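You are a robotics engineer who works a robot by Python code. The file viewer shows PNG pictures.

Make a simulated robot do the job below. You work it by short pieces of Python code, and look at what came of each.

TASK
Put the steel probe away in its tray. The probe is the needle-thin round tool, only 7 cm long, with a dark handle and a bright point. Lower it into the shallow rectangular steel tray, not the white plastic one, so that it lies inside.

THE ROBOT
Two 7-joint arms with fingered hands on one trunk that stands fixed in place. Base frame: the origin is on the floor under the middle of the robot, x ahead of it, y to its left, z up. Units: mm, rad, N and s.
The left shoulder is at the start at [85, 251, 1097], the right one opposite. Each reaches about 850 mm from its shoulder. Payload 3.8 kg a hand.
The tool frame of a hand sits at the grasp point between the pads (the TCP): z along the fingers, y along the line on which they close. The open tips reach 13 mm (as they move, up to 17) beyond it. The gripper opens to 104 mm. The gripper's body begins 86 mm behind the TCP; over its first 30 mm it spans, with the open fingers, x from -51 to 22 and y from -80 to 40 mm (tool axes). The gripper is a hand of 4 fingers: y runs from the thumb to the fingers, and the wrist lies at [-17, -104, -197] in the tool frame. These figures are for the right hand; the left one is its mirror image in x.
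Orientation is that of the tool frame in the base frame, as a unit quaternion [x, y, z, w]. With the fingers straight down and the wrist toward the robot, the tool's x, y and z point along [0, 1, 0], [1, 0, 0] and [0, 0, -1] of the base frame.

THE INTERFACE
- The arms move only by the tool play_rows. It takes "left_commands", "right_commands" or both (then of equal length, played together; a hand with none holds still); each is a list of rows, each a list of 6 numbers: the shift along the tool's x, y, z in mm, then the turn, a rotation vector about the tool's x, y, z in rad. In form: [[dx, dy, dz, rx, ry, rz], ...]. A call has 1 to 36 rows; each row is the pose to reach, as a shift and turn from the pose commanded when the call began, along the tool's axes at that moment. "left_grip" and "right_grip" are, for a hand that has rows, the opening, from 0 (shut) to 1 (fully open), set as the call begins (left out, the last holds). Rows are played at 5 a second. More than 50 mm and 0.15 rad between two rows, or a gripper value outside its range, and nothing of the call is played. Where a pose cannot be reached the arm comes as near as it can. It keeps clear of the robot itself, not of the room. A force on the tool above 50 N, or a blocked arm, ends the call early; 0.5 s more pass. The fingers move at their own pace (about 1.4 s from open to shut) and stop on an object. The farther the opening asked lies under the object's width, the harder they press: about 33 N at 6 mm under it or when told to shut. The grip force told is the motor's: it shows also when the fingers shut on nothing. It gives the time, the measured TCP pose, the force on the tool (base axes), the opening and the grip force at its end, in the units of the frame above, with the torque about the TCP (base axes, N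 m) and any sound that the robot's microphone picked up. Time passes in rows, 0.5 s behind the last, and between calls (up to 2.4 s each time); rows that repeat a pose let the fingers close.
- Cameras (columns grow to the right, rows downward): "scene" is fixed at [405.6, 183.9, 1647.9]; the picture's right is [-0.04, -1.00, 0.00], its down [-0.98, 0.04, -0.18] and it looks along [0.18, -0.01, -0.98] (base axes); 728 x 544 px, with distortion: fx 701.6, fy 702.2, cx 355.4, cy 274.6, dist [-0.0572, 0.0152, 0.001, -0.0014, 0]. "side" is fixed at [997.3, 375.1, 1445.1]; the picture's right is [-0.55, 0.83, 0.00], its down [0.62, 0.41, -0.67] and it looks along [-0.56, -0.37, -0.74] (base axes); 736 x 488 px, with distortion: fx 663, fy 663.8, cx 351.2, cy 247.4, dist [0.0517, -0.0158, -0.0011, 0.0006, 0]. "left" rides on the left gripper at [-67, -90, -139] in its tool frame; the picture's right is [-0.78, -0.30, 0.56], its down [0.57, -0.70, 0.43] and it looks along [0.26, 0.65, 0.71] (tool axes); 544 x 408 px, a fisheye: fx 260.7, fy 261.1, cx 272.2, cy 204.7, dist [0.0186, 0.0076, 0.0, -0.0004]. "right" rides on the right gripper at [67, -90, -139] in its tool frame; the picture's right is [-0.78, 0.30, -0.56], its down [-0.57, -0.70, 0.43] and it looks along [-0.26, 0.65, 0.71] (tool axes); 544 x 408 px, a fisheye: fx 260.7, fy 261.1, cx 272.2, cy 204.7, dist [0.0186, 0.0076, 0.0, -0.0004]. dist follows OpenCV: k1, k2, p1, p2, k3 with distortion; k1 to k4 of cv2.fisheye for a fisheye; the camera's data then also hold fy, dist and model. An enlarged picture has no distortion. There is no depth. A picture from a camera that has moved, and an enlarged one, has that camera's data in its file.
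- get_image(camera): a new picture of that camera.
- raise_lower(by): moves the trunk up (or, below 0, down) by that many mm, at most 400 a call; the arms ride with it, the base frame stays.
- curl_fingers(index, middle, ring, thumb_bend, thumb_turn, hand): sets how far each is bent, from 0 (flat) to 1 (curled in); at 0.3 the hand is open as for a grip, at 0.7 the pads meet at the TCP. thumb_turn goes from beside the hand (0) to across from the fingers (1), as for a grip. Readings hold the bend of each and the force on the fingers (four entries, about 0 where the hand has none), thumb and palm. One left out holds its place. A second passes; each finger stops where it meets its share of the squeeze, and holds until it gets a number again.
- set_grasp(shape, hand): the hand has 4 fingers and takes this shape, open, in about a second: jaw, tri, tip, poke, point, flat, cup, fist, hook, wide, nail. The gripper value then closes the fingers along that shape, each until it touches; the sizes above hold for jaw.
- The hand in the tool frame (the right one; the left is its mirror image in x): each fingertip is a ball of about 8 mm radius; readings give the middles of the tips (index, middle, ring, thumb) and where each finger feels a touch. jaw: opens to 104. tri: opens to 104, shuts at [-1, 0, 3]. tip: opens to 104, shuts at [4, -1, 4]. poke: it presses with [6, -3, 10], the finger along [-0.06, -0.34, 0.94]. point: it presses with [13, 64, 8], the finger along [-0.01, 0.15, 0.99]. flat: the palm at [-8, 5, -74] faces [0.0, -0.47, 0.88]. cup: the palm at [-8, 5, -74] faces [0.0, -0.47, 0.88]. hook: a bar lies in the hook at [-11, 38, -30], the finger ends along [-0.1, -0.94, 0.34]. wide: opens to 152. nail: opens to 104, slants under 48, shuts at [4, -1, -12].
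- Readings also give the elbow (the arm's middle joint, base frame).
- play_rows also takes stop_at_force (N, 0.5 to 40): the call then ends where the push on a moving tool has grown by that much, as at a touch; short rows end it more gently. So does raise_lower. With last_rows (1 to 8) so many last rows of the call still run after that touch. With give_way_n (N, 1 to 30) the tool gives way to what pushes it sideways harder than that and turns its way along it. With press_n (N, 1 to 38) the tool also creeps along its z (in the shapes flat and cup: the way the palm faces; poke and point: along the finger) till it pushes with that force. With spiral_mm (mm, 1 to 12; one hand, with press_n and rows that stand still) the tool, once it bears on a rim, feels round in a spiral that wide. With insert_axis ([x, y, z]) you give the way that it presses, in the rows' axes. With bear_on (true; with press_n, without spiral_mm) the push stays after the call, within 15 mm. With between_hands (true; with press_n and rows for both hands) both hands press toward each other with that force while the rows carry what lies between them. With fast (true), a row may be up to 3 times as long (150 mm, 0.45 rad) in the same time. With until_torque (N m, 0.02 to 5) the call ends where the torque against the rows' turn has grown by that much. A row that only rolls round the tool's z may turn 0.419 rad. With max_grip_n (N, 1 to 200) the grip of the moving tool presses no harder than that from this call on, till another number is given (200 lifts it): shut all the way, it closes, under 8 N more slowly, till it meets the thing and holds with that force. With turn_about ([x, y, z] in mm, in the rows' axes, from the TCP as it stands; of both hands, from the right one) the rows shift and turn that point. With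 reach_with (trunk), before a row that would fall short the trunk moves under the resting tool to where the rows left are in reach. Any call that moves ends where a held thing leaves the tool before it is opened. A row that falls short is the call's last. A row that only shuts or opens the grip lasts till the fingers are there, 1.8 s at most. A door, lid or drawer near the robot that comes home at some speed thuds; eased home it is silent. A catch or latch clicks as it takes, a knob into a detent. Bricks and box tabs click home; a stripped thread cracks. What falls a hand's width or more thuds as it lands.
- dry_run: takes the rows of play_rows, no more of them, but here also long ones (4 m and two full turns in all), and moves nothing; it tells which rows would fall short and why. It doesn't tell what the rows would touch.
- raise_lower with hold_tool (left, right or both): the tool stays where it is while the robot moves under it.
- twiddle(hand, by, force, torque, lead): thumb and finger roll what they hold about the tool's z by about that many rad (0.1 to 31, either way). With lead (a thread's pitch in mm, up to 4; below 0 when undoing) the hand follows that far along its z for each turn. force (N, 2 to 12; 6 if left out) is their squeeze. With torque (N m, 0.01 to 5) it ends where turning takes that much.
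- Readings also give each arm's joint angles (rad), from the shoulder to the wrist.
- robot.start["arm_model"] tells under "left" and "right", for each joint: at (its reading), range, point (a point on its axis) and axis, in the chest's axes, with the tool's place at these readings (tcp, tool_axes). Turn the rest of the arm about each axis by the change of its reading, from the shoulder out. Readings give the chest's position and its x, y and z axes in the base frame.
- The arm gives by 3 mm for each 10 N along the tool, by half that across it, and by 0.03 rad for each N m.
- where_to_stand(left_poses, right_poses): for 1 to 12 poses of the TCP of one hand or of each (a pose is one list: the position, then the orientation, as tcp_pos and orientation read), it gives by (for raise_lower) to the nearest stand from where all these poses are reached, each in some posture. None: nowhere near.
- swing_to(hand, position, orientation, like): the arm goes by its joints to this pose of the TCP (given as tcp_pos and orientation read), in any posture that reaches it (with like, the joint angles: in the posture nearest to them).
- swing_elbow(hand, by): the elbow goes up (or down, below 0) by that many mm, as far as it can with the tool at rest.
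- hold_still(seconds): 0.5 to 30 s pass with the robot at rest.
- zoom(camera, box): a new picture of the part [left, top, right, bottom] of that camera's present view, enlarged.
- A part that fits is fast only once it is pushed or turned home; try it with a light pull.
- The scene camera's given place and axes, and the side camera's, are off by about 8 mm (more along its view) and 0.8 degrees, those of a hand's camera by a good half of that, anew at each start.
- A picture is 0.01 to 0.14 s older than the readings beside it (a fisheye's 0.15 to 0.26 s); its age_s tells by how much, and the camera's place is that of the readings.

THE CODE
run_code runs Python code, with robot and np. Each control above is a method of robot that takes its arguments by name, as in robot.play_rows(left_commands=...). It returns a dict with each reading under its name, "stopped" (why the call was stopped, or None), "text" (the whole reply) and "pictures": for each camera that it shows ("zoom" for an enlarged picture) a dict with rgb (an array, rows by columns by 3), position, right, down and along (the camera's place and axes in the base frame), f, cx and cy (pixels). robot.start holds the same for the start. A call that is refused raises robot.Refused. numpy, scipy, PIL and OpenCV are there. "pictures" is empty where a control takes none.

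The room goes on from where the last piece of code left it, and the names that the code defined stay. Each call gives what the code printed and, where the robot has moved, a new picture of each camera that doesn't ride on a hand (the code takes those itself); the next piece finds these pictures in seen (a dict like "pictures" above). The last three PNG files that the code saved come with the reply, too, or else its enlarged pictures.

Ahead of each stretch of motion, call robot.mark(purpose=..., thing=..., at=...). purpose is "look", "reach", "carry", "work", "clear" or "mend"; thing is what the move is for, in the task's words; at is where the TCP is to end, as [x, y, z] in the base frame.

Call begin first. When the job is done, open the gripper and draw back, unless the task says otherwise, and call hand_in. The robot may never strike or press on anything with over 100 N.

Request:
begin()

```text
The code runs in /workdir/runs/start0.
time: 0.0
left_tcp_pos: [433.2, 432.4, 981.8]
left_orientation: [0.707, 0.707, -0.001, -0.001]
left_force: [-0.5, -0.1, 0.6]
left_moment: [-0.03, -0.03, 0.01]
left_opening: 103.8
left_gripper_force: 0.0
left_shape: jaw
left_bend: [0.3, 0.3, 0.3, 0.3, 0.98]
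left_finger forces: [0.1, 0.1, 0.1, 0.0, 0.0, 0.0]
left_fingertips: [[-12.2, 59.0, 2.8], [10.8, 60.4, 4.3], [34.8, 60.9, 0.1], [-0.3, -59.2, 0.7]]
left_joint angles: [0.133, 1.255, 0.565, 2.25, 1.288, -1.609, 0.487]
left_elbow: [106.0, 562.0, 1012.1]
right_tcp_pos: [587.9, -84.1, 985.3]
right_orientation: [0.706, 0.708, -0.002, 0.0]
right_force: [-0.1, -0.4, 0.1]
right_moment: [-0.01, -0.02, -0.01]
right_opening: 103.2
right_gripper_force: 0.1
right_shape: jaw
right_bend: [0.3, 0.3, 0.3, 0.3, 0.98]
right_finger forces: [0.0, 0.0, 0.0, 0.1, 0.0, 0.0]
right_fingertips: [[12.4, 59.1, 2.8], [-10.4, 60.9, 4.0], [-34.7, 59.8, -0.2], [0.5, -60.0, 0.9]]
right_joint angles: [1.29, 0.201, -0.693, 1.806, 0.49, -2.018, 0.813]
right_elbow: [384.8, -295.8, 977.2]
trunk travel left (down, up): [-250.0, 506.0]
chest position: [68.7, 0.9, 1100.0]
chest axes: [[0.9844, 0.0002, -0.1762], [-0.0004, 1.0, -0.0012], [0.1762, 0.0013, 0.9844]]
at 0 s; pictures: scene, side
```

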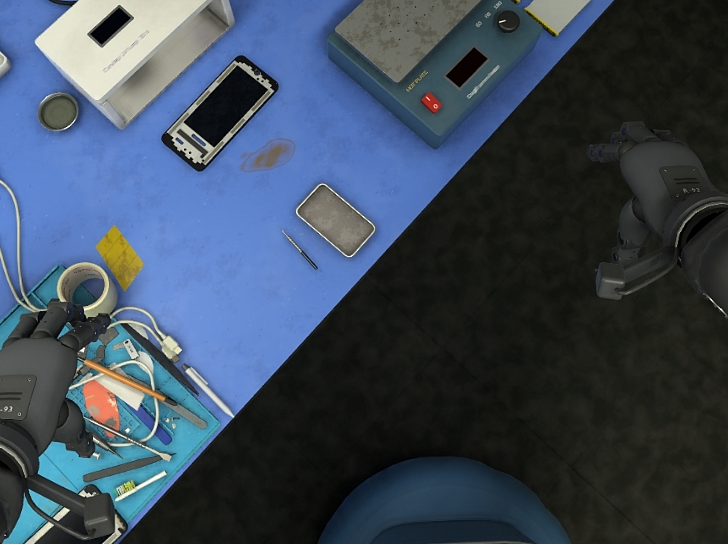

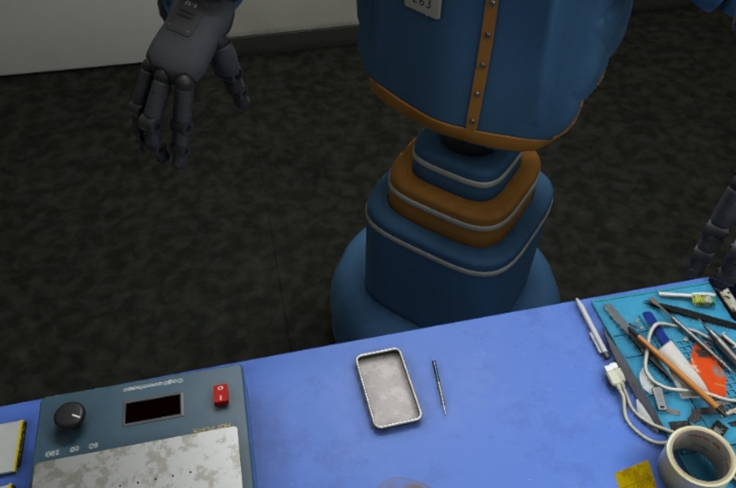

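```python
import numpy as np, cv2
from PIL import Image
print(robot.start.keys())
for k,v in robot.start['pictures'].items():
    print(k,{a:(b if a!='rgb' else b.shape) for a,b in v.items()})
z1=robot.zoom(camera='scene',box=[265,170,395,290])
z2=robot.zoom(camera='side',box=[340,330,470,445])
for z in (z1,z2):
    print({a:(b if a!='rgb' else b.shape) for a,b in z['pictures']['zoom'].items()})
print(robot.start['arm_model'])
```

```text
dict_keys(['stopped', 'text', 'time', 'left_tcp_pos', 'left_orientation', 'left_force', 'left_moment', 'left_opening', 'left_gripper_force', 'left_shape', 'left_bend', 'left_finger forces', 'left_fingertips', 'left_joint angles', 'left_elbow', 'right_tcp_pos', 'right_orientation', 'right_force', 'right_moment', 'right_opening', 'right_gripper_force', 'right_shape', 'right_bend', 'right_finger forces', 'right_fingertips', 'right_joint angles', 'right_elbow', 'trunk travel left (down, up)', 'chest position', 'chest axes', 'pictures', 'arm_model'])
scene {'position': array([ 405.6,  183.9, 1647.9]), 'right': array([-0.0392, -0.9992,  0.    ]), 'down': array([-0.9825,  0.0386, -0.1822]), 'along': array([ 0.1821, -0.0071, -0.9833]), 'f': 701.6, 'cx': 355.4, 'cy': 274.6, 'fy': 702.2, 'dist': array([-0.0572,  0.0152,  0.001 , -0.0014,  0.    ]), 'model': 'radial', 'age_s': 0.031, 'rgb': (544, 728, 3)}
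right {'position': array([ 498.9,  -16.7, 1124.2]), 'right': array([ 0.2983, -0.7744,  0.558 ]), 'down': array([-0.7018, -0.5741, -0.4218]), 'along': array([ 0.647 , -0.2657, -0.7147]), 'f': 260.7, 'cx': 272.2, 'cy': 204.7, 'fy': 261.1, 'dist': array([ 0.0186,  0.0076,  0.    , -0.0004]), 'model': 'fisheye', 'age_s': 0.201, 'rgb': (408, 544, 3)}
left {'position': array([ 343.4,  365.7, 1120.4]), 'right': array([-0.2958, -0.7765, -0.5563]), 'down': array([-0.702 ,  0.5718, -0.4248]), 'along': array([ 0.6479,  0.2648, -0.7142]), 'f': 260.7, 'cx': 272.2, 'cy': 204.7, 'fy': 261.1, 'dist': array([ 0.0186,  0.0076,  0.    , -0.0004]), 'model': 'fisheye', 'age_s': 0.169, 'rgb': (408, 544, 3)}
side {'position': array([ 997.3,  375.1, 1445.1]), 'right': array([-0.5524,  0.8336,  0.    ]), 'down': array([ 0.6177,  0.4094, -0.6715]), 'along': array([-0.5597, -0.371 , -0.741 ]), 'f': 663.0, 'cx': 351.2, 'cy': 247.4, 'fy': 663.8, 'dist': array([ 0.0517, -0.0158, -0.0011,  0.0006,  0.    ]), 'model': 'radial', 'age_s': 0.026, 'rgb': (488, 736, 3)}
{'position': array([ 405.6,  183.9, 1647.9]), 'right': array([-0.0392, -0.9992,  0.    ]), 'down': array([-0.9825,  0.0386, -0.1822]), 'along': array([ 0.1821, -0.0071, -0.9833]), 'f': 3171.2, 'cx': 478.8, 'cy': 473.3, 'age_s': 0.031, 'rgb': (543, 728, 3)}
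{'position': array([ 997.3,  375.1, 1445.1]), 'right': array([-0.5524,  0.8336,  0.    ]), 'down': array([ 0.6177,  0.4094, -0.6715]), 'along': array([-0.5597, -0.371 , -0.741 ]), 'f': 2820.5, 'cx': 139.8, 'cy': -350.3, 'age_s': 0.026, 'rgb': (486, 736, 3)}
{'left': {'at': [0.13195, 1.25402, 0.56566, 2.2499, 1.28858, -1.60972, 0.4866], 'range': [[-1.15192, 2.96706], [-0.40143, 2.56563], [-2.56563, 2.56563], [0.03491, 2.51327], [-2.86234, 2.86234], [-2.00713, 2.00713], [-3.00197, 3.00197]], 'point': [[15.8, 180.3, 0.6], [15.8, 249.3, 0.7], [19.9, 341.2, -29.0], [52.0, 560.7, -80.1], [121.6, 541.2, -11.4], [237.2, 446.5, 125.1], [277.6, 446.6, 87.8]], 'axis': [[0.0002, -1.0, -0.0012], [0.9908, 0.0001, 0.1352], [-0.0419, -0.9506, 0.3074], [0.6396, -0.2619, -0.7227], [-0.571, 0.4676, -0.6748], [-0.3162, -0.8838, -0.3449], [-0.7349, -0.0017, 0.6782]], 'slides': [False, False, False, False, False, False, False], 'tcp': [375.1, 430.1, -49.6], 'tool_axes': [[-0.001, 1.0, 0.0014], [0.9839, 0.0007, 0.1788], [0.1788, 0.0016, -0.9839]]}, 'right': {'at': [1.2905, 0.20001, -0.69307, 1.80729, 0.49131, -2.01795, 0.81315], 'range': [[-1.15192, 2.96706], [-0.40143, 2.56563], [-2.56563, 2.56563], [0.03491, 2.51327], [-2.86234, 2.86234], [-2.00713, 2.00713], [-3.00197, 3.00197]], 'point': [[15.9, -183.0, 0.2], [15.9, -252.0, 0.1], [107.1, -271.2, -25.8], [329.7, -297.4, -65.4], [368.8, -236.4, 3.1], [389.5, -104.0, 154.7], [429.9, -103.9, 117.4]], 'axis': [[0.0002, -1.0, -0.0012], [-0.2732, 0.0011, -0.962], [0.9428, -0.1982, -0.268], [0.0276, -0.7547, 0.6555], [0.102, 0.6544, 0.7492], [0.4935, -0.6872, 0.5331], [0.7347, 0.0014, -0.6784]], 'slides': [False, False, False, False, False, False, False], 'tcp': [527.3, -86.9, -20.0], 'tool_axes': [[-0.001, 1.0, 0.001], [0.9839, 0.0008, 0.1785], [0.1785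, 0.0011, -0.9839]]}}
at 0 s; pictures: 002_zoom.png, 003_zoom.png
```

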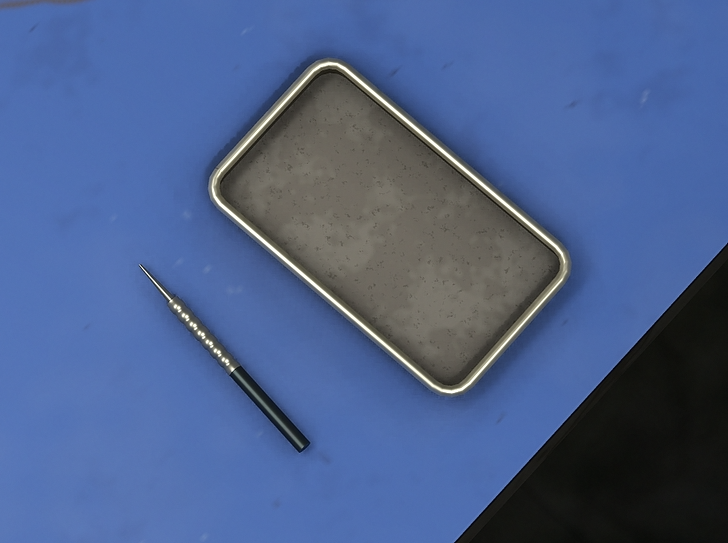

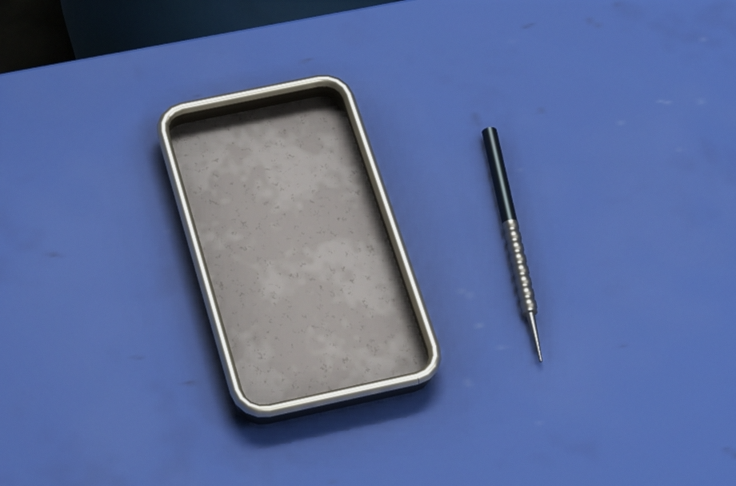

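```python
def ray(p,uv):
    u,v=uv
    if 'dist' in p and p.get('model')=='fisheye':
        K=np.array([[p['f'],0,p['cx']],[0,p['fy'],p['cy']],[0,0,1]])
        x,y=cv2.fisheye.undistortPoints(np.array([[[u,v]]],float),K,np.array(p['dist'],float))[0,0]
    elif 'dist' in p:
        K=np.array([[p['f'],0,p['cx']],[0,p['fy'],p['cy']],[0,0,1]])
        x,y=cv2.undistortPoints(np.array([[[u,v]]],float),K,np.array(p['dist'],float))[0,0]
    else:
        x,y=(u-p['cx'])/p['f'],(v-p['cy'])/p['f']
    d=x*p['right']+y*p['down']+p['along']
    return np.array(p['position'],float),d/np.linalg.norm(d)
def tri(*rs):
    A=np.zeros((3,3));b=np.zeros(3)
    for o,d in rs:
        M=np.eye(3)-np.outer(d,d);A+=M;b+=M@o
    X=np.linalg.solve(A,b)
    return X,[round(float(np.linalg.norm(np.cross(X-o,d))),2) for o,d in rs]
def onz(r,z):
    o,d=r;return o+d*(z-o[2])/d[2]
Z1=z1['pictures']['zoom'];Z2=z2['pictures']['zoom']
pairs={'tip':((139,264),(541,362)),'butt':((304,447),(489,130)),'mid':((235,371),(510,220)),'neck':((173,301),(530,312)),
 'c1':((327,62),(248,409)),'c2':((213,190),(433,373)),'c3':((450,391),(341,82)),'c4':((566,262),(168,113))}
for k,(a,b) in pairs.items():
    X,e=tri(ray(Z1,a),ray(Z2,b));print(k,X.round(1),e)
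for c in ('left','right'):
    r=robot.get_image(camera=c)
    Image.fromarray(r['pictures'][c]['rgb']).resize((1088,816),Image.LANCZOS).save(c+'.png')
```

```text
tip [635.4 268.1 764.7] [4.62, 4.62]
butt [580.2 222.2 765.3] [4.8, 4.8]
mid [602.8 241.1 765.9] [4.8, 4.8]
neck [624.1 258.6 764.8] [4.56, 4.56]
c1 [692.2 212.1 770.1] [4.78, 4.78]
c2 [655.7 246.3 767.8] [4.46, 4.46]
c3 [593.4 180.7 771.5] [4.35, 4.35]
c4 [629.6 146.1 772.5] [4.59, 4.59]
at 0 s; pictures: left.png, right.png
```

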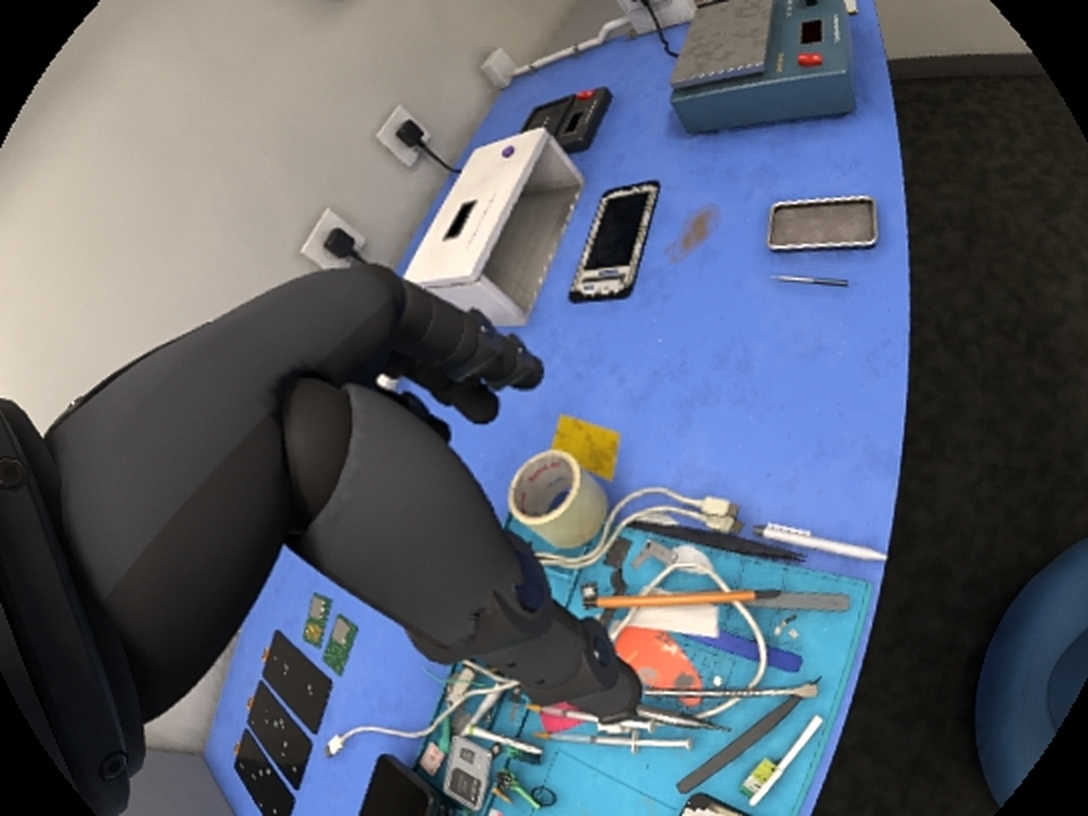

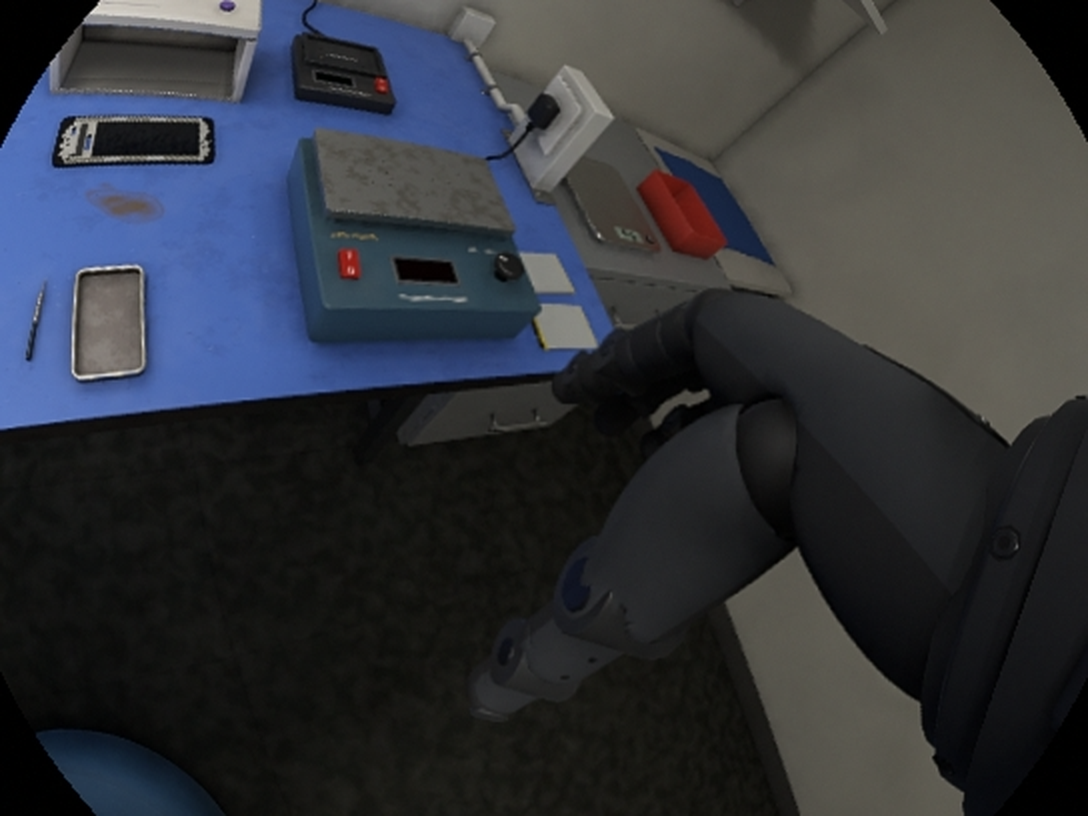

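```python
z3=robot.zoom(camera='left',box=[370,85,455,155])
z4=robot.zoom(camera='right',box=[0,120,100,200])
Z3=z3['pictures']['zoom'];Z4=z4['pictures']['zoom']
for z in (Z3,Z4):
    print({a:(b if a!='rgb' else b.shape) for a,b in z.items()})
```

```text
{'position': array([ 343.4,  365.7, 1120.4]), 'right': array([-0.2958, -0.7765, -0.5563]), 'down': array([-0.702 ,  0.5718, -0.4248]), 'along': array([ 0.6479,  0.2648, -0.7142]), 'f': 1071.2, 'cx': -425.7, 'cy': 696.7, 'age_s': 0.169, 'rgb': (544, 544, 3)}
{'position': array([ 498.9,  -16.7, 1124.2]), 'right': array([ 0.2983, -0.7744,  0.558 ]), 'down': array([-0.7018, -0.5741, -0.4218]), 'along': array([ 0.647 , -0.2657, -0.7147]), 'f': 576.8, 'cx': 986.3, 'cy': 431.1, 'age_s': 0.201, 'rgb': (544, 544, 3)}
at 0 s; pictures: 006_zoom.png, 007_zoom.png
```

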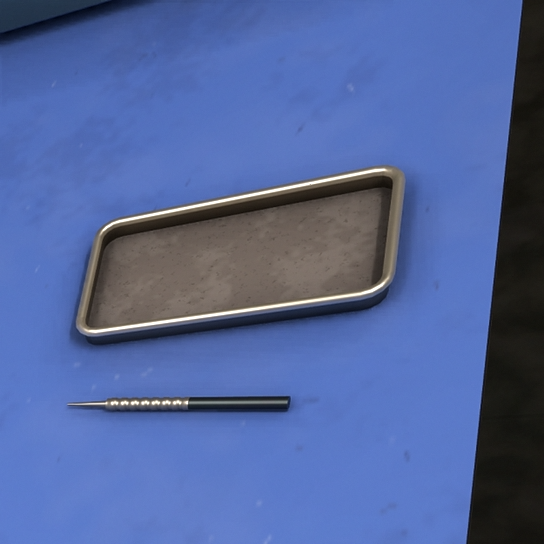

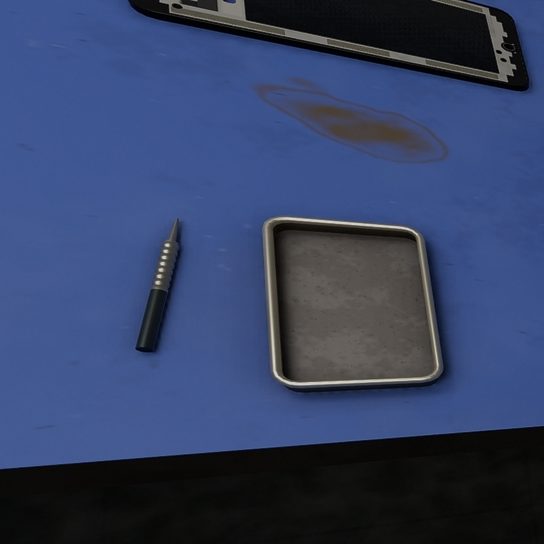

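```python
from scipy.optimize import least_squares
from scipy.spatial.transform import Rotation as Rot
obs={'tip':[(139,264),(541,362),(67,405),(178,218)],
'butt':[(304,447),(489,130),(289,403.5),(145,348)],
'mid':[(235,371),(510,220),(189,404),(159.5,290)],
'neck':[(173,301),(530,312),(106,404.5),(172,243)],
'c1':[(327,65),(248,408),(105,224),(419,232)],
'c2':[(216,188),(432,373),(82,329),(269,222)],
'c3':[(450,389),(342,82),(385,289),(281,380)],
'c4':[(564,263),(169,113),(399,173),(437,377)]}
Zs=[Z1,Z2,Z3,Z4]
for k,v in obs.items():
    print(k,[ (tri(*[ray(Zs[i],v[i]) for i in idx])[0].round(1),tri(*[ray(Zs[i],v[i]) for i in idx])[1]) for idx in ([2,3],[0,1,2,3])])
def Rc(p): return np.array([p['right'],p['down'],p['along']]).T
names=list(obs)
X0=np.array([tri(*[ray(Zs[i],obs[k][i]) for i in range(4)])[0] for k in names])
def res(x):
    r=[]
    X=x[24:].reshape(-1,3)
    for i,p in enumerate(Zs):
        dt=x[6*i:6*i+3];dr=x[6*i+3:6*i+6]
        s=1 if i<2 else 0.55
        r+=list(dt/(np.array([4,4,7])*s))+list(dr/(0.008*s))
        R=Rc(p)@Rot.from_rotvec(dr).as_matrix();o=p['position']+Rc(p)@dt
        for j,k in enumerate(names):
            c=R.T@(X[j]-o)
            uv=np.array([p['f']*c[0]/c[2]+p['cx'],p['f']*c[1]/c[2]+p['cy']])
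            r+=list((uv-obs[k][i])/(1.5 if j<4 else 3))
    r+=list((X[1:4,2]-X[0,2])/0.3)+list((X[5:8,2]-X[4,2])/0.3)
    return np.array(r)
s=least_squares(res,np.r_[np.zeros(24),X0.ravel()],x_scale='jac')
print(s.cost,s.x[:24].reshape(4,6).round(4))
XB=dict(zip(names,s.x[24:].reshape(-1,3)))
cov=np.linalg.inv(s.jac.T@s.jac)
for k in names: print(k,XB[k].round(1))
print(np.sqrt(np.diag(cov))[24:27])
print(np.linalg.norm(XB['tip']-XB['butt']), np.degrees(np.arctan2(*(XB['tip']-XB['butt'])[[1,0]])))
print(np.degrees(np.arctan2(*(XB['c1']+XB['c2']-XB['c3']-XB['c4'])[[1,0]])),np.linalg.norm(XB['c1']-XB['c2']),np.linalg.norm(XB['c3']-XB['c2']))
```

```text
tip [(array([632.5, 262. , 764.8]), [2.85, 2.85]), (array([634.4, 265.5, 762.6]), [7.18, 2.51, 4.07, 4.34])]
butt [(array([576.8, 215.4, 765.7]), [1.6, 1.6]), (array([578.6, 219.1, 763.3]), [7.7, 2.65, 4.13, 3.53])]
mid [(array([600.2, 235. , 765.5]), [2.05, 2.05]), (array([601.6, 238.4, 763.7]), [7.45, 2.64, 3.69, 3.7])]
neck [(array([621.5, 252.7, 764.8]), [2.98, 2.98]), (array([623.1, 256.1, 762.8]), [7.07, 2.48, 3.96, 4.45])]
c1 [(array([690.2, 204.2, 772.6]), [3.65, 3.65]), (array([691.5, 208.5, 770. ]), [8.32, 2.16, 5.74, 5.03])]
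c2 [(array([651.5, 239.9, 772.4]), [3.99, 3.99]), (array([654.8, 243.4, 768.3]), [6.22, 2.89, 5.2, 5.41])]
c3 [(array([588.7, 172.8, 773.2]), [1.0, 1.0]), (array([591.4, 177. , 769.9]), [7.84, 2.09, 5.24, 3.53])]
c4 [(array([625.6, 137.5, 772.3]), [1.7, 1.7]), (array([627.6, 142. , 769.8]), [8.88, 1.9, 5.09, 4.48])]
18.303812612011686 [[ 2.0110e+00  1.1249e+00 -9.8058e+00 -1.0000e-03  5.9000e-03  1.7000e-03]
 [ 1.1376e+00 -2.2288e+00 -6.4140e-01  1.0000e-03  3.4000e-03 -1.9000e-03]
 [ 1.9308e+00  4.4530e-01  6.6516e+00 -3.4000e-03  1.1000e-03  9.0000e-04]
 [ 2.1500e-02 -1.7116e+00 -2.9596e+00  2.6000e-03 -8.0000e-04  3.8000e-03]]
tip [632.  265.8 765.7]
butt [576.4 219.8 765.8]
mid [599.3 238.9 765.9]
neck [620.7 256.5 765.7]
c1 [689.  209.1 771.3]
c2 [652.6 243.9 771.2]
c3 [589.3 177.6 771.3]
c4 [625.5 142.8 771.3]
[2.68142908 2.1485406  3.91695909]
72.23596855745738 39.62180237062484
46.24580816667969 50.37544812763844 91.69538216738748
at 0 s; pictures: none, as the robot has not moved
```

```python
def pose(r,h='left'):
    return np.array(r[h+'_tcp_pos'],float),Rot.from_quat(r[h+'_orientation'])
def Rdown(deg):  # tool x along this heading, z straight down
    a=np.radians(deg);x=np.array([np.cos(a),np.sin(a),0]);z=np.array([0,0,-1.])
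    return Rot.from_matrix(np.array([x,np.cross(z,x),z]).T)
def rows_for(p0,R0,poses):
    return [list(map(float,np.r_[R0.inv().apply(p-p0),(R0.inv()*R).as_rotvec()])) for p,R in poses]
def show(r):
    for k in ('stopped','time','left_tcp_pos','left_orientation','left_force','left_moment','left_opening','left_gripper_force','left_bend','left_finger forces','left_fingertips','left_joint angles','left_elbow'):
        print(k,r.get(k))
robot.mark(purpose='reach',thing='steel probe',at=[604,243,760])
r=robot.set_grasp(shape='nail',hand='left')
print(r['text'])
p0,R0=pose(r)
Rg=Rdown(39.6)
print(robot.dry_run(left_commands=rows_for(p0,R0,[(np.array([604,243,820.]),Rg),(np.array([604,243,755.]),Rg),(np.array([604,243,790.]),Rg),(np.array([640,195,790.]),Rdown(46)),(np.array([640,195,757.]),Rdown(46))]))['text'])
```

```text
time: 0.9
left_tcp_pos: [433.7, 432.2, 982.3]
left_orientation: [0.707, 0.707, -0.002, 0.0]
left_force: [-1.0, 0.8, 0.2]
left_moment: [-0.01, -0.02, -0.03]
left_opening: 98.5
left_gripper_force: 0.1
left_shape: nail
left_bend: [0.32, 0.9, 0.92, 0.3, 0.98]
left_finger forces: [0.0, 0.0, 0.0, 0.0, 0.1, 0.0]
left_fingertips: [[-11.6, 58.4, 3.1], [11.0, -2.5, -40.2], [30.4, -8.7, -48.4], [-0.3, -59.2, 0.7]]
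left_joint angles: [0.134, 1.257, 0.564, 2.248, 1.292, -1.609, 0.489]
left_elbow: [106.0, 562.0, 1012.1]
right_tcp_pos: [588.0, -84.3, 985.0]
right_orientation: [0.707, 0.708, -0.002, 0.0]
right_force: [-0.6, 0.0, -0.1]
right_moment: [0.01, -0.01, 0.02]
right_opening: 103.2
right_gripper_force: 0.1
right_shape: jaw
right_bend: [0.3, 0.3, 0.3, 0.3, 0.98]
right_finger forces: [0.0, 0.0, 0.0, 0.0, 0.1, 0.0]
right_fingertips: [[12.4, 59.1, 2.8], [-10.4, 60.9, 4.0], [-34.7, 59.8, -0.2], [0.5, -60.0, 0.9]]
right_joint angles: [1.292, 0.199, -0.695, 1.806, 0.49, -2.018, 0.813]
right_elbow: [384.8, -295.8, 977.2]
trunk travel left (down, up): [-250.0, 506.0]
chest position: [68.7, 0.8, 1100.0]
chest axes: [[0.9844, -0.0003, -0.1761], [0.0, 1.0, -0.0012], [0.1761, 0.0012, 0.9844]]
every row is in reach
left fingertips at the last pose, as now bent (base frame): [[672.0, 146.0, 754.0], [644.0, 205.0, 798.0], [654.0, 222.0, 805.0], [596.0, 237.0, 756.0]]
at 1 s; pictures: scene, side
```

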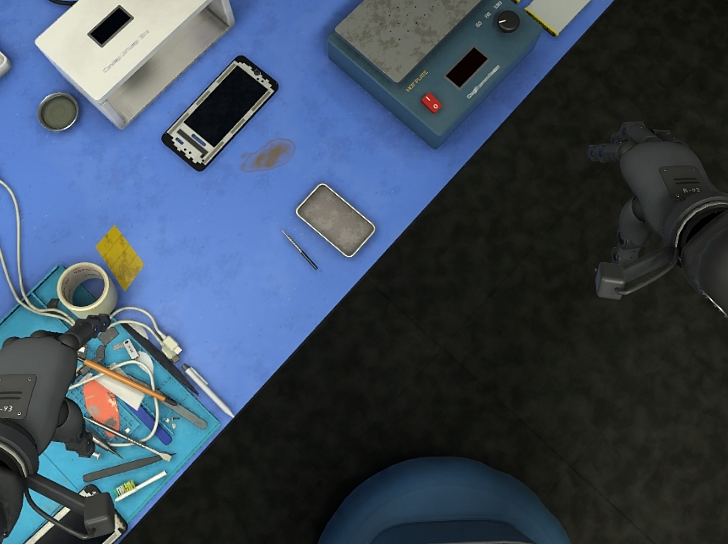

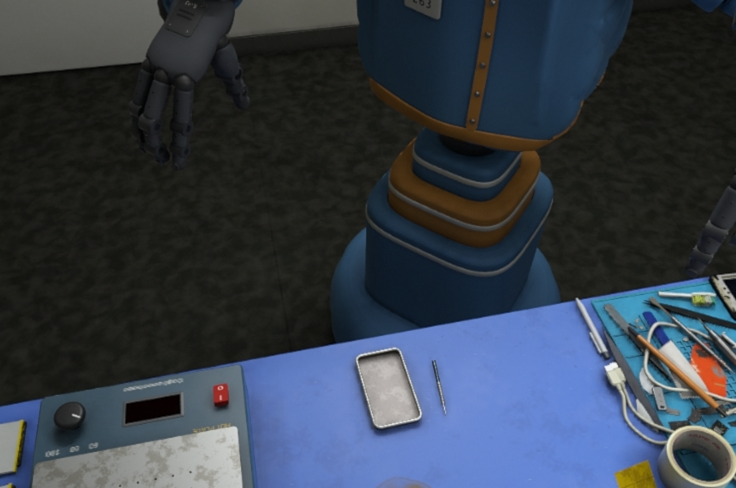

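```python
from scipy.spatial.transform import Slerp
def ease(t): return t*t*(3-2*t)
def bez(P,t):
    P=[np.array(p,float) for p in P]
    while len(P)>1: P=[a*(1-t)+b*t for a,b in zip(P[:-1],P[1:])]
    return P[0]
def path(P,Ra,Rb,n):
    sl=Slerp([0,1],Rot.concatenate([Ra,Rb]))
    return [(bez(P,ease(i/n)),sl(ease(i/n))) for i in range(1,n+1)]
p0,R0=pose(r)
ph=np.array([604.7,241.9,800.])
ps=path([p0,(ph+p0)/2+[30,-35,40],ph],R0,Rg,13)
rows=rows_for(p0,R0,ps)
d=np.diff(np.array([[0]*6]+rows),axis=0);print(np.linalg.norm(d[:,:3],axis=1).round(),np.linalg.norm(d[:,3:],axis=1).round(2))
robot.mark(purpose='reach',thing='steel probe',at=[604.7,241.9,760])
r=robot.play_rows(left_commands=rows,left_grip=0.15)
show(r)
g=robot.get_image(camera='left');L1=g['pictures']['left']
Image.fromarray(L1['rgb']).resize((1088,816),Image.LANCZOS).save('left.png')
```

```text
[ 6. 17. 25. 31. 35. 36. 36. 35. 32. 28. 22. 14.  5.] [0.01 0.04 0.06 0.08 0.09 0.1  0.1  0.1  0.09 0.08 0.06 0.04 0.01]
stopped None
time 4.8
left_tcp_pos [602.3, 242.5, 801.4]
left_orientation [0.94, 0.341, 0.003, 0.0]
left_force [-0.7, 0.8, 0.2]
left_moment [0.0, 0.0, 0.03]
left_opening 15.8
left_gripper_force 0.1
left_bend [0.73, 0.93, 0.95, 0.5, 1.0]
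left_finger forces [0.1, 0.1, 0.1, 0.0, 0.0, 0.0]
left_fingertips [[-9.4, 15.2, -11.3], [10.6, -3.1, -44.6], [30.4, -6.8, -54.3], [-1.8, -17.7, -13.8]]
left_joint angles [-1.127, 2.332, 0.845, 1.59, 2.077, -0.429, -0.457]
left_elbow [321.8, 468.3, 1144.5]
at 5 s; pictures: scene, side, left.png
```

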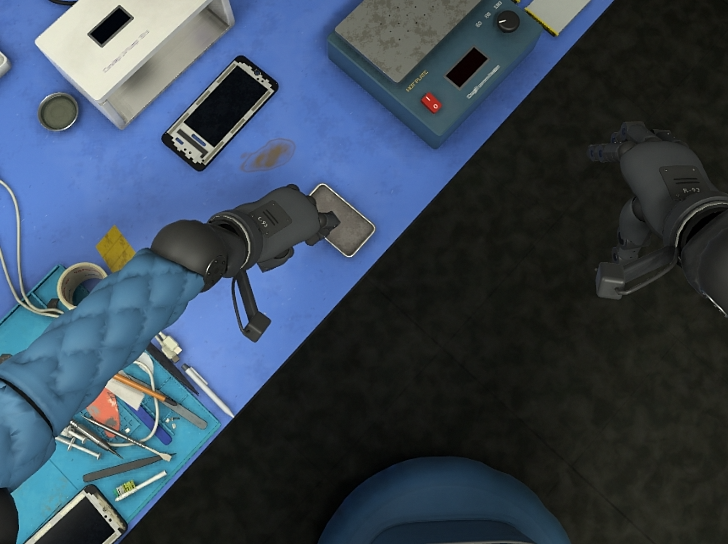

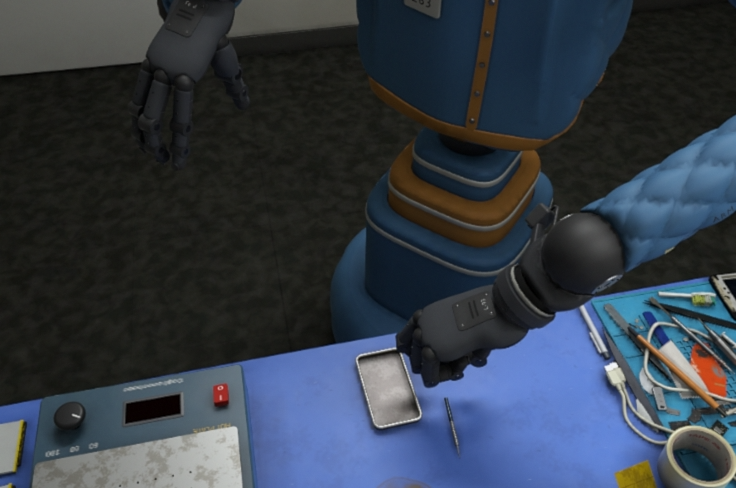

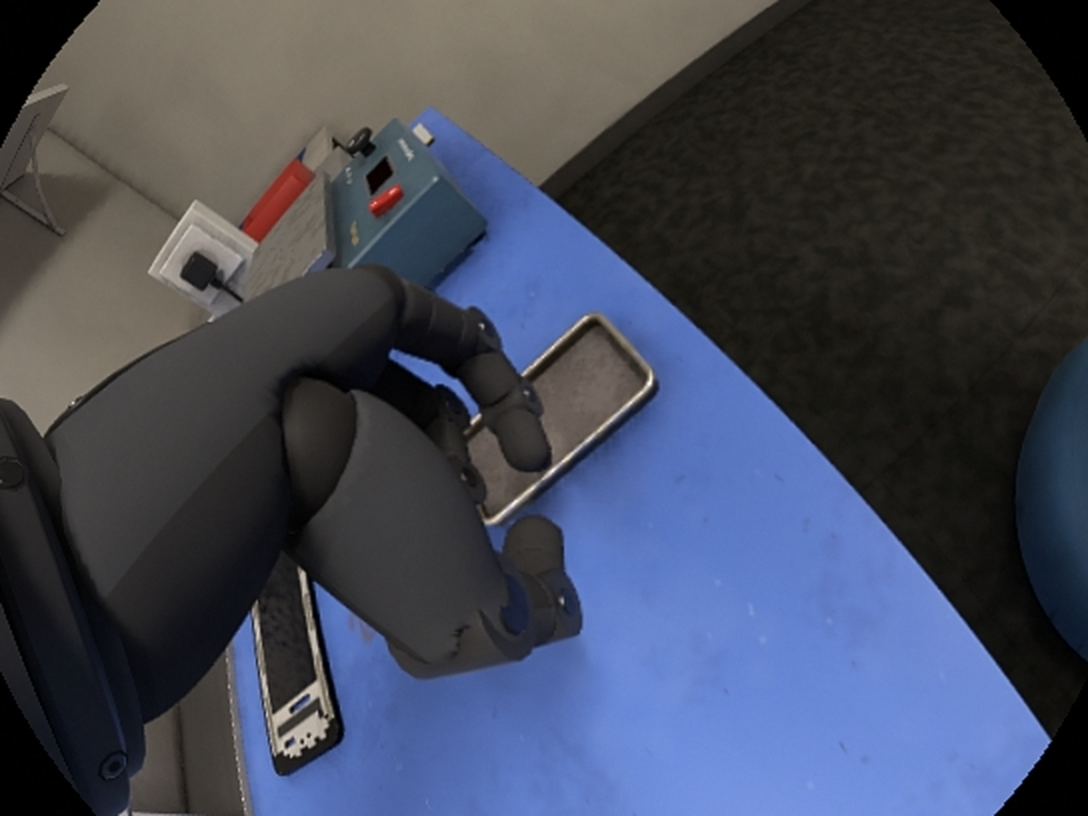

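```python
print(r['text'])
z5=robot.zoom(camera='side',box=[345,335,495,475]);Z5=z5['pictures']['zoom']
z6=robot.zoom(camera='scene',box=[220,160,390,300]);Z6=z6['pictures']['zoom']
z7=robot.zoom(camera='right',box=[0,100,100,200]);Z7=z7['pictures']['zoom']
for z in (Z5,Z6,Z7):
    print({a:(b if a!='rgb' else b.shape) for a,b in z.items()})
```

```text
time: 4.8
left_tcp_pos: [602.3, 242.5, 801.4]
left_orientation: [0.94, 0.341, 0.003, 0.0]
left_force: [-0.7, 0.8, 0.2]
left_moment: [0.0, 0.0, 0.03]
left_opening: 15.8
left_gripper_force: 0.1
left_shape: nail
left_bend: [0.73, 0.93, 0.95, 0.5, 1.0]
left_finger forces: [0.1, 0.1, 0.1, 0.0, 0.0, 0.0]
left_fingertips: [[-9.4, 15.2, -11.3], [10.6, -3.1, -44.6], [30.4, -6.8, -54.3], [-1.8, -17.7, -13.8]]
left_joint angles: [-1.127, 2.332, 0.845, 1.59, 2.077, -0.429, -0.457]
left_elbow: [321.8, 468.3, 1144.5]
right_tcp_pos: [588.1, -84.4, 985.0]
right_orientation: [0.706, 0.708, -0.002, 0.0]
right_force: [0.3, 0.3, 0.0]
right_moment: [-0.02, 0.04, 0.01]
right_opening: 103.2
right_gripper_force: 0.2
right_shape: jaw
right_bend: [0.3, 0.3, 0.3, 0.3, 0.98]
right_finger forces: [0.0, 0.0, 0.0, 0.0, 0.0, 0.0]
right_fingertips: [[12.4, 59.1, 2.8], [-10.4, 60.9, 4.0], [-34.7, 59.8, -0.2], [0.5, -60.0, 0.9]]
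right_joint angles: [1.288, 0.201, -0.696, 1.808, 0.49, -2.016, 0.815]
right_elbow: [380.7, -295.3, 977.1]
left joints allow a turn about the tool's z of: [0.0, -0.175]
trunk travel left (down, up): [-250.0, 506.0]
chest position: [70.5, 0.6, 1100.2]
chest axes: [[0.9845, -0.0001, -0.1755], [0.0, 1.0, -0.0008], [0.1755, 0.0007, 0.9845]]
{'position': array([ 997.3,  375.1, 1445.1]), 'right': array([-0.5524,  0.8336,  0.    ]), 'down': array([ 0.6177,  0.4094, -0.6715]), 'along': array([-0.5597, -0.371 , -0.741 ]), 'f': 2319.7, 'cx': 128.1, 'cy': -305.4, 'age_s': 0.031, 'rgb': (486, 736, 3)}
{'position': array([ 405.6,  183.9, 1647.9]), 'right': array([-0.0392, -0.9992,  0.    ]), 'down': array([-0.9825,  0.0386, -0.1822]), 'along': array([ 0.1821, -0.0071, -0.9833]), 'f': 2714.6, 'cx': 559.5, 'cy': 444.5, 'age_s': 0.035, 'rgb': (543, 728, 3)}
{'position': array([ 499.2,  -16.8, 1123.9]), 'right': array([ 0.2987, -0.774 ,  0.5583]), 'down': array([-0.7021, -0.5744, -0.4207]), 'along': array([ 0.6463, -0.2664, -0.7151]), 'f': 545.2, 'cx': 962.1, 'cy': 462.3, 'age_s': 0.205, 'rgb': (544, 544, 3)}
at 5 s; pictures: 014_zoom.png, 015_zoom.png, 016_zoom.png
```

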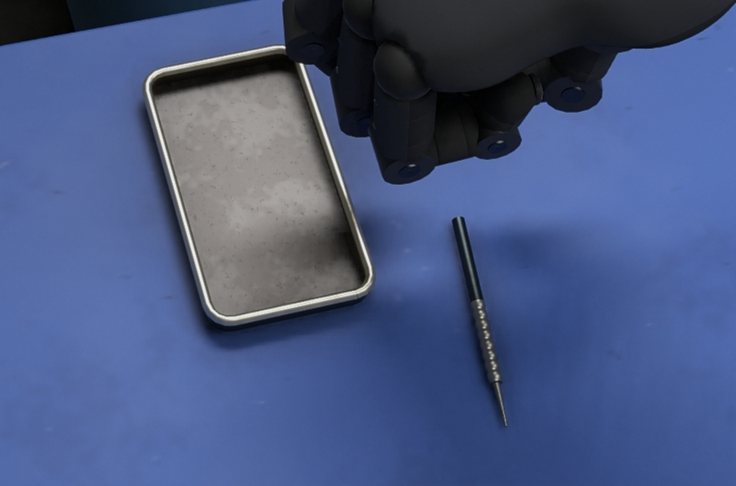

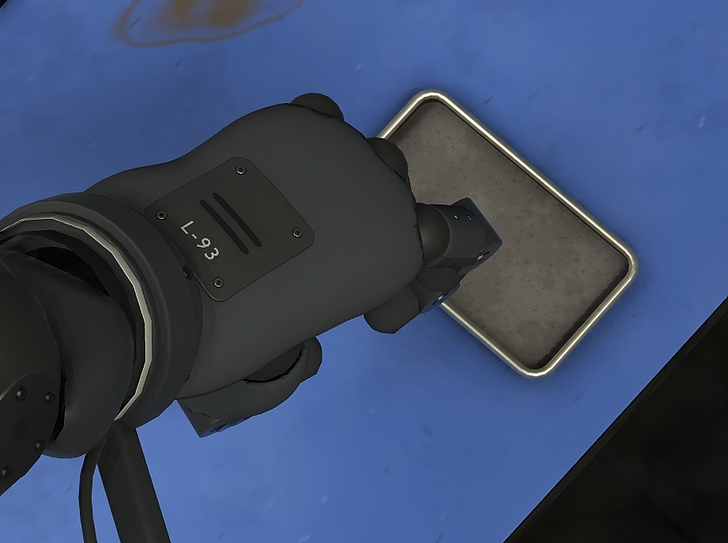

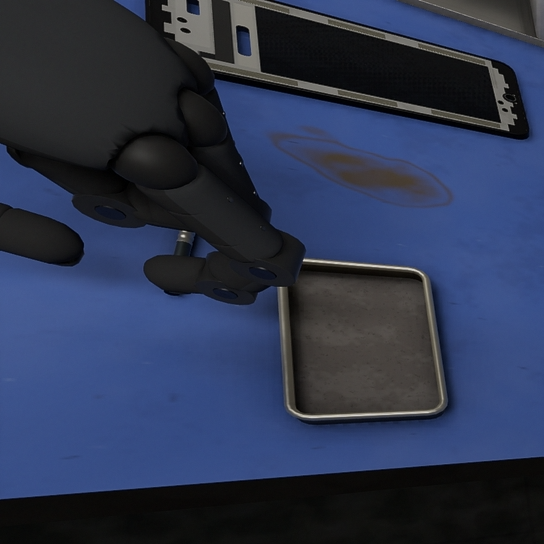

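```python
def adj(p,i,x):
    q=dict(p);dt=x[6*i:6*i+3];dr=x[6*i+3:6*i+6]
    R=Rc(p)@Rot.from_rotvec(dr).as_matrix()
    q['position']=p['position']+Rc(p)@dt;q['right'],q['down'],q['along']=R.T
    return q
def proj(p,X):
    c=Rc(p).T@(np.array(X)-p['position'])
    return np.array([p['f']*c[0]/c[2]+p['cx'],p['f']*c[1]/c[2]+p['cy']])
new={'tip':(506,427),'butt':(458,219),'mid':(477,300),'neck':(495,380)}
N={k:onz(ray(adj(Z5,1,s.x),v),765.8) for k,v in new.items()}
for k in N: print(k,N[k].round(1),proj(adj(Z7,3,s.x),N[k]).round())
print(np.linalg.norm(N['tip']-N['butt']), np.degrees(np.arctan2(*(N['tip']-N['butt'])[[1,0]])))
z8=robot.zoom(camera='left',box=[215,145,355,305]);Z8=z8['pictures']['zoom']
z9=robot.zoom(camera='side',box=[420,385,490,465]);Z9=z9['pictures']['zoom']
pp,RR=pose(r)
for t in r['left_fingertips']:
    X=pp+RR.apply(t);print(X.round(1),proj(adj(Z7,3,s.x),X).round(),proj(adj(Z8,2,s.x),X).round(),proj(Z8,X).round())
for k in ('c1','c2','c3','c4'): print(k,proj(adj(Z8,2,s.x),XB[k]).round(),proj(Z8,XB[k]).round())
for k in N: print(k,proj(adj(Z8,2,s.x),N[k]).round(),proj(adj(Z9,1,s.x),N[k]).round())
```

```text
tip [668.2 301.6 765.8] [202. 180.]
butt [612.6 255.3 765.8] [173. 292.]
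mid [635.  274.2 765.8] [185. 244.]
neck [656.3 291.6 765.8] [196. 203.]
72.34146863164467 39.786365091999194
[604.8 224.8 812.7] [181. 276.] [198. 259.] [209. 262.]
[608.2 251.6 846.1] [ 66. 163.] [ 19. 335.] [ 40. 333.]
[621.  267.1 855.9] [46. 99.] [-110.  400.] [-82. 395.]
[589.5 254.9 815.2] [ 39. 239.] [208. 417.] [220. 413.]
c1 [ 82. 246.] [ 92. 248.]
c2 [132. 373.] [142. 372.]
c3 [399. 145.] [402. 151.]
c4 [307.  41.] [313.  50.]
tip [ 35. 587.] [397. 444.]
butt [252. 450.] [313.  79.]
mid [159. 509.] [346. 221.]
neck [ 78. 559.] [377. 361.]
at 5 s; pictures: 017_zoom.png, 018_zoom.png
```

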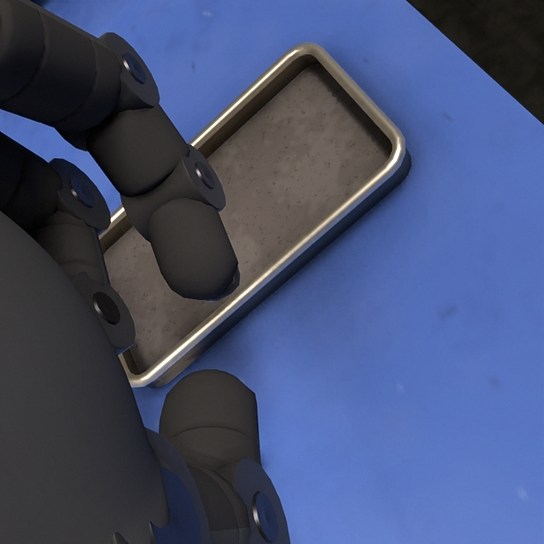

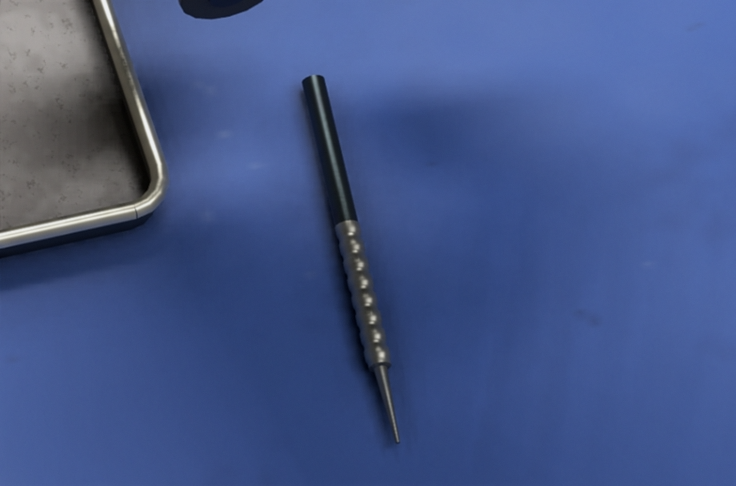

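```python
views=[(Z1,0),(Z2,1),(Z3,2),(Z4,3)]
O=[]  # (picture, camera index, point name or fixed point, uv, sigma)
for k,v in obs.items():
    for i in range(4): O.append((Zs[i],i,k,v[i],1.5 if k[0]!='c' else 3))
O+=[(Z8,2,'c4',(307,50),3),(Z8,2,'c3',(398,152),3),(Z8,2,'c2',(138,380),3)]
tips=[pp+RR.apply(t) for t in r['left_fingertips']]
O+=[(Z8,2,tips[0],(200,261),3),(Z8,2,tips[3],(209,417),3)]
for k,v in {'tip':(397.5,443),'butt':(313,79),'mid':(346,223),'neck':(380,363)}.items(): O.append((Z9,1,'n'+k,v,2))
O.append((Z7,3,'nmid',(184,243),2))
names2=names+['ntip','nbutt','nmid','nneck']
X02=np.array([XB[k] for k in names]+[N[k] for k in ('tip','butt','mid','neck')])
def res2(x):
    rr=[];X=x[24:].reshape(-1,3)
    for i in range(4):
        sc=1 if i<2 else 0.55
        rr+=list(x[6*i:6*i+3]/(np.array([4,4,8])*sc))+list(x[6*i+3:6*i+6]/(0.008*sc))
    for p,i,k,uv,sg in O:
        P=X[names2.index(k)] if isinstance(k,str) else k
        rr+=list((proj(adj(p,i,x),P)-uv)/sg)
    rr+=list((X[[1,2,3,8,9,10,11],2]-X[0,2])/0.3)+list((X[5:8,2]-X[4,2])/0.3)
    return np.array(rr)
s2=least_squares(res2,np.r_[s.x[:24],X02.ravel()],x_scale='jac')
print(s2.cost,s2.x[:24].reshape(4,6).round(4))
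XC=dict(zip(names2,s2.x[24:].reshape(-1,3)))
for k in XC: print(k,XC[k].round(1))
print(np.sqrt(np.diag(np.linalg.inv(s2.jac.T@s2.jac)))[-6:-3])
print(np.linalg.norm(XC['ntip']-XC['nbutt']))
u=XC['ntip']-XC['nbutt'];u[2]=0;u/=np.linalg.norm(u)
G=XC['nbutt']+31*u
off=(np.array(r['left_fingertips'][0])+r['left_fingertips'][3])/2;print(off)
T=G-Rg.apply([off[0],off[1],0]);print(G,T)
print(robot.dry_run(left_commands=rows_for(pp,RR,[(np.r_[T[:2],785],Rg),(np.r_[T[:2],757],Rg),(np.r_[T[:2],790],Rg),(np.array([640,195,790.]),Rdown(46)),(np.array([640,195,757.]),Rdown(46))]))['text'])
```

```text
19.84606010908547 [[ 1.83470e+00  7.68000e-01 -1.05995e+01 -1.00000e-04  5.40000e-03
   1.10000e-03]
 [ 8.08000e-01 -1.22480e+00 -3.26770e+00 -1.70000e-03  2.50000e-03
  -3.00000e-03]
 [ 2.02980e+00  9.51000e-02  7.51740e+00 -5.70000e-03 -1.60000e-03
   3.40000e-03]
 [ 9.27000e-02 -1.83580e+00 -1.43250e+00  2.60000e-03  1.00000e-04
   3.70000e-03]]
tip [634.1 266.9 762.5]
butt [578.2 220.5 762.5]
mid [601.3 239.7 762.6]
neck [622.8 257.4 762.4]
c1 [691.5 209.8 767.8]
c2 [654.6 244.8 767.7]
c3 [591.3 178.1 767.9]
c4 [627.8 143.3 767.8]
ntip [670.1 303.  762.5]
nbutt [614.5 256.4 762.5]
nmid [637.4 275.5 762.5]
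nneck [658.4 293.4 762.5]
[1.94312264 0.92367254 2.63223164]
72.5462797441944
[ -5.6   -1.25 -12.55]
[638.23392288 276.2881859  762.47439363] [643.34557703 278.89461868 762.47439363]
left hand would fall short: row 2, 5 (row 2: joint 1, 5 at its end (1 is at the shoulder); short by 11.0 mm and 0.0 rad; another posture of the arm reaches the last pose; with reach_with the robot looks for a place from which the rows are in reach)
left fingertips at the last pose, as now bent (base frame): [[645.0, 178.0, 768.0], [646.0, 204.0, 801.0], [657.0, 221.0, 810.0], [628.0, 206.0, 769.0]]
at 5 s; pictures: scene, side
```

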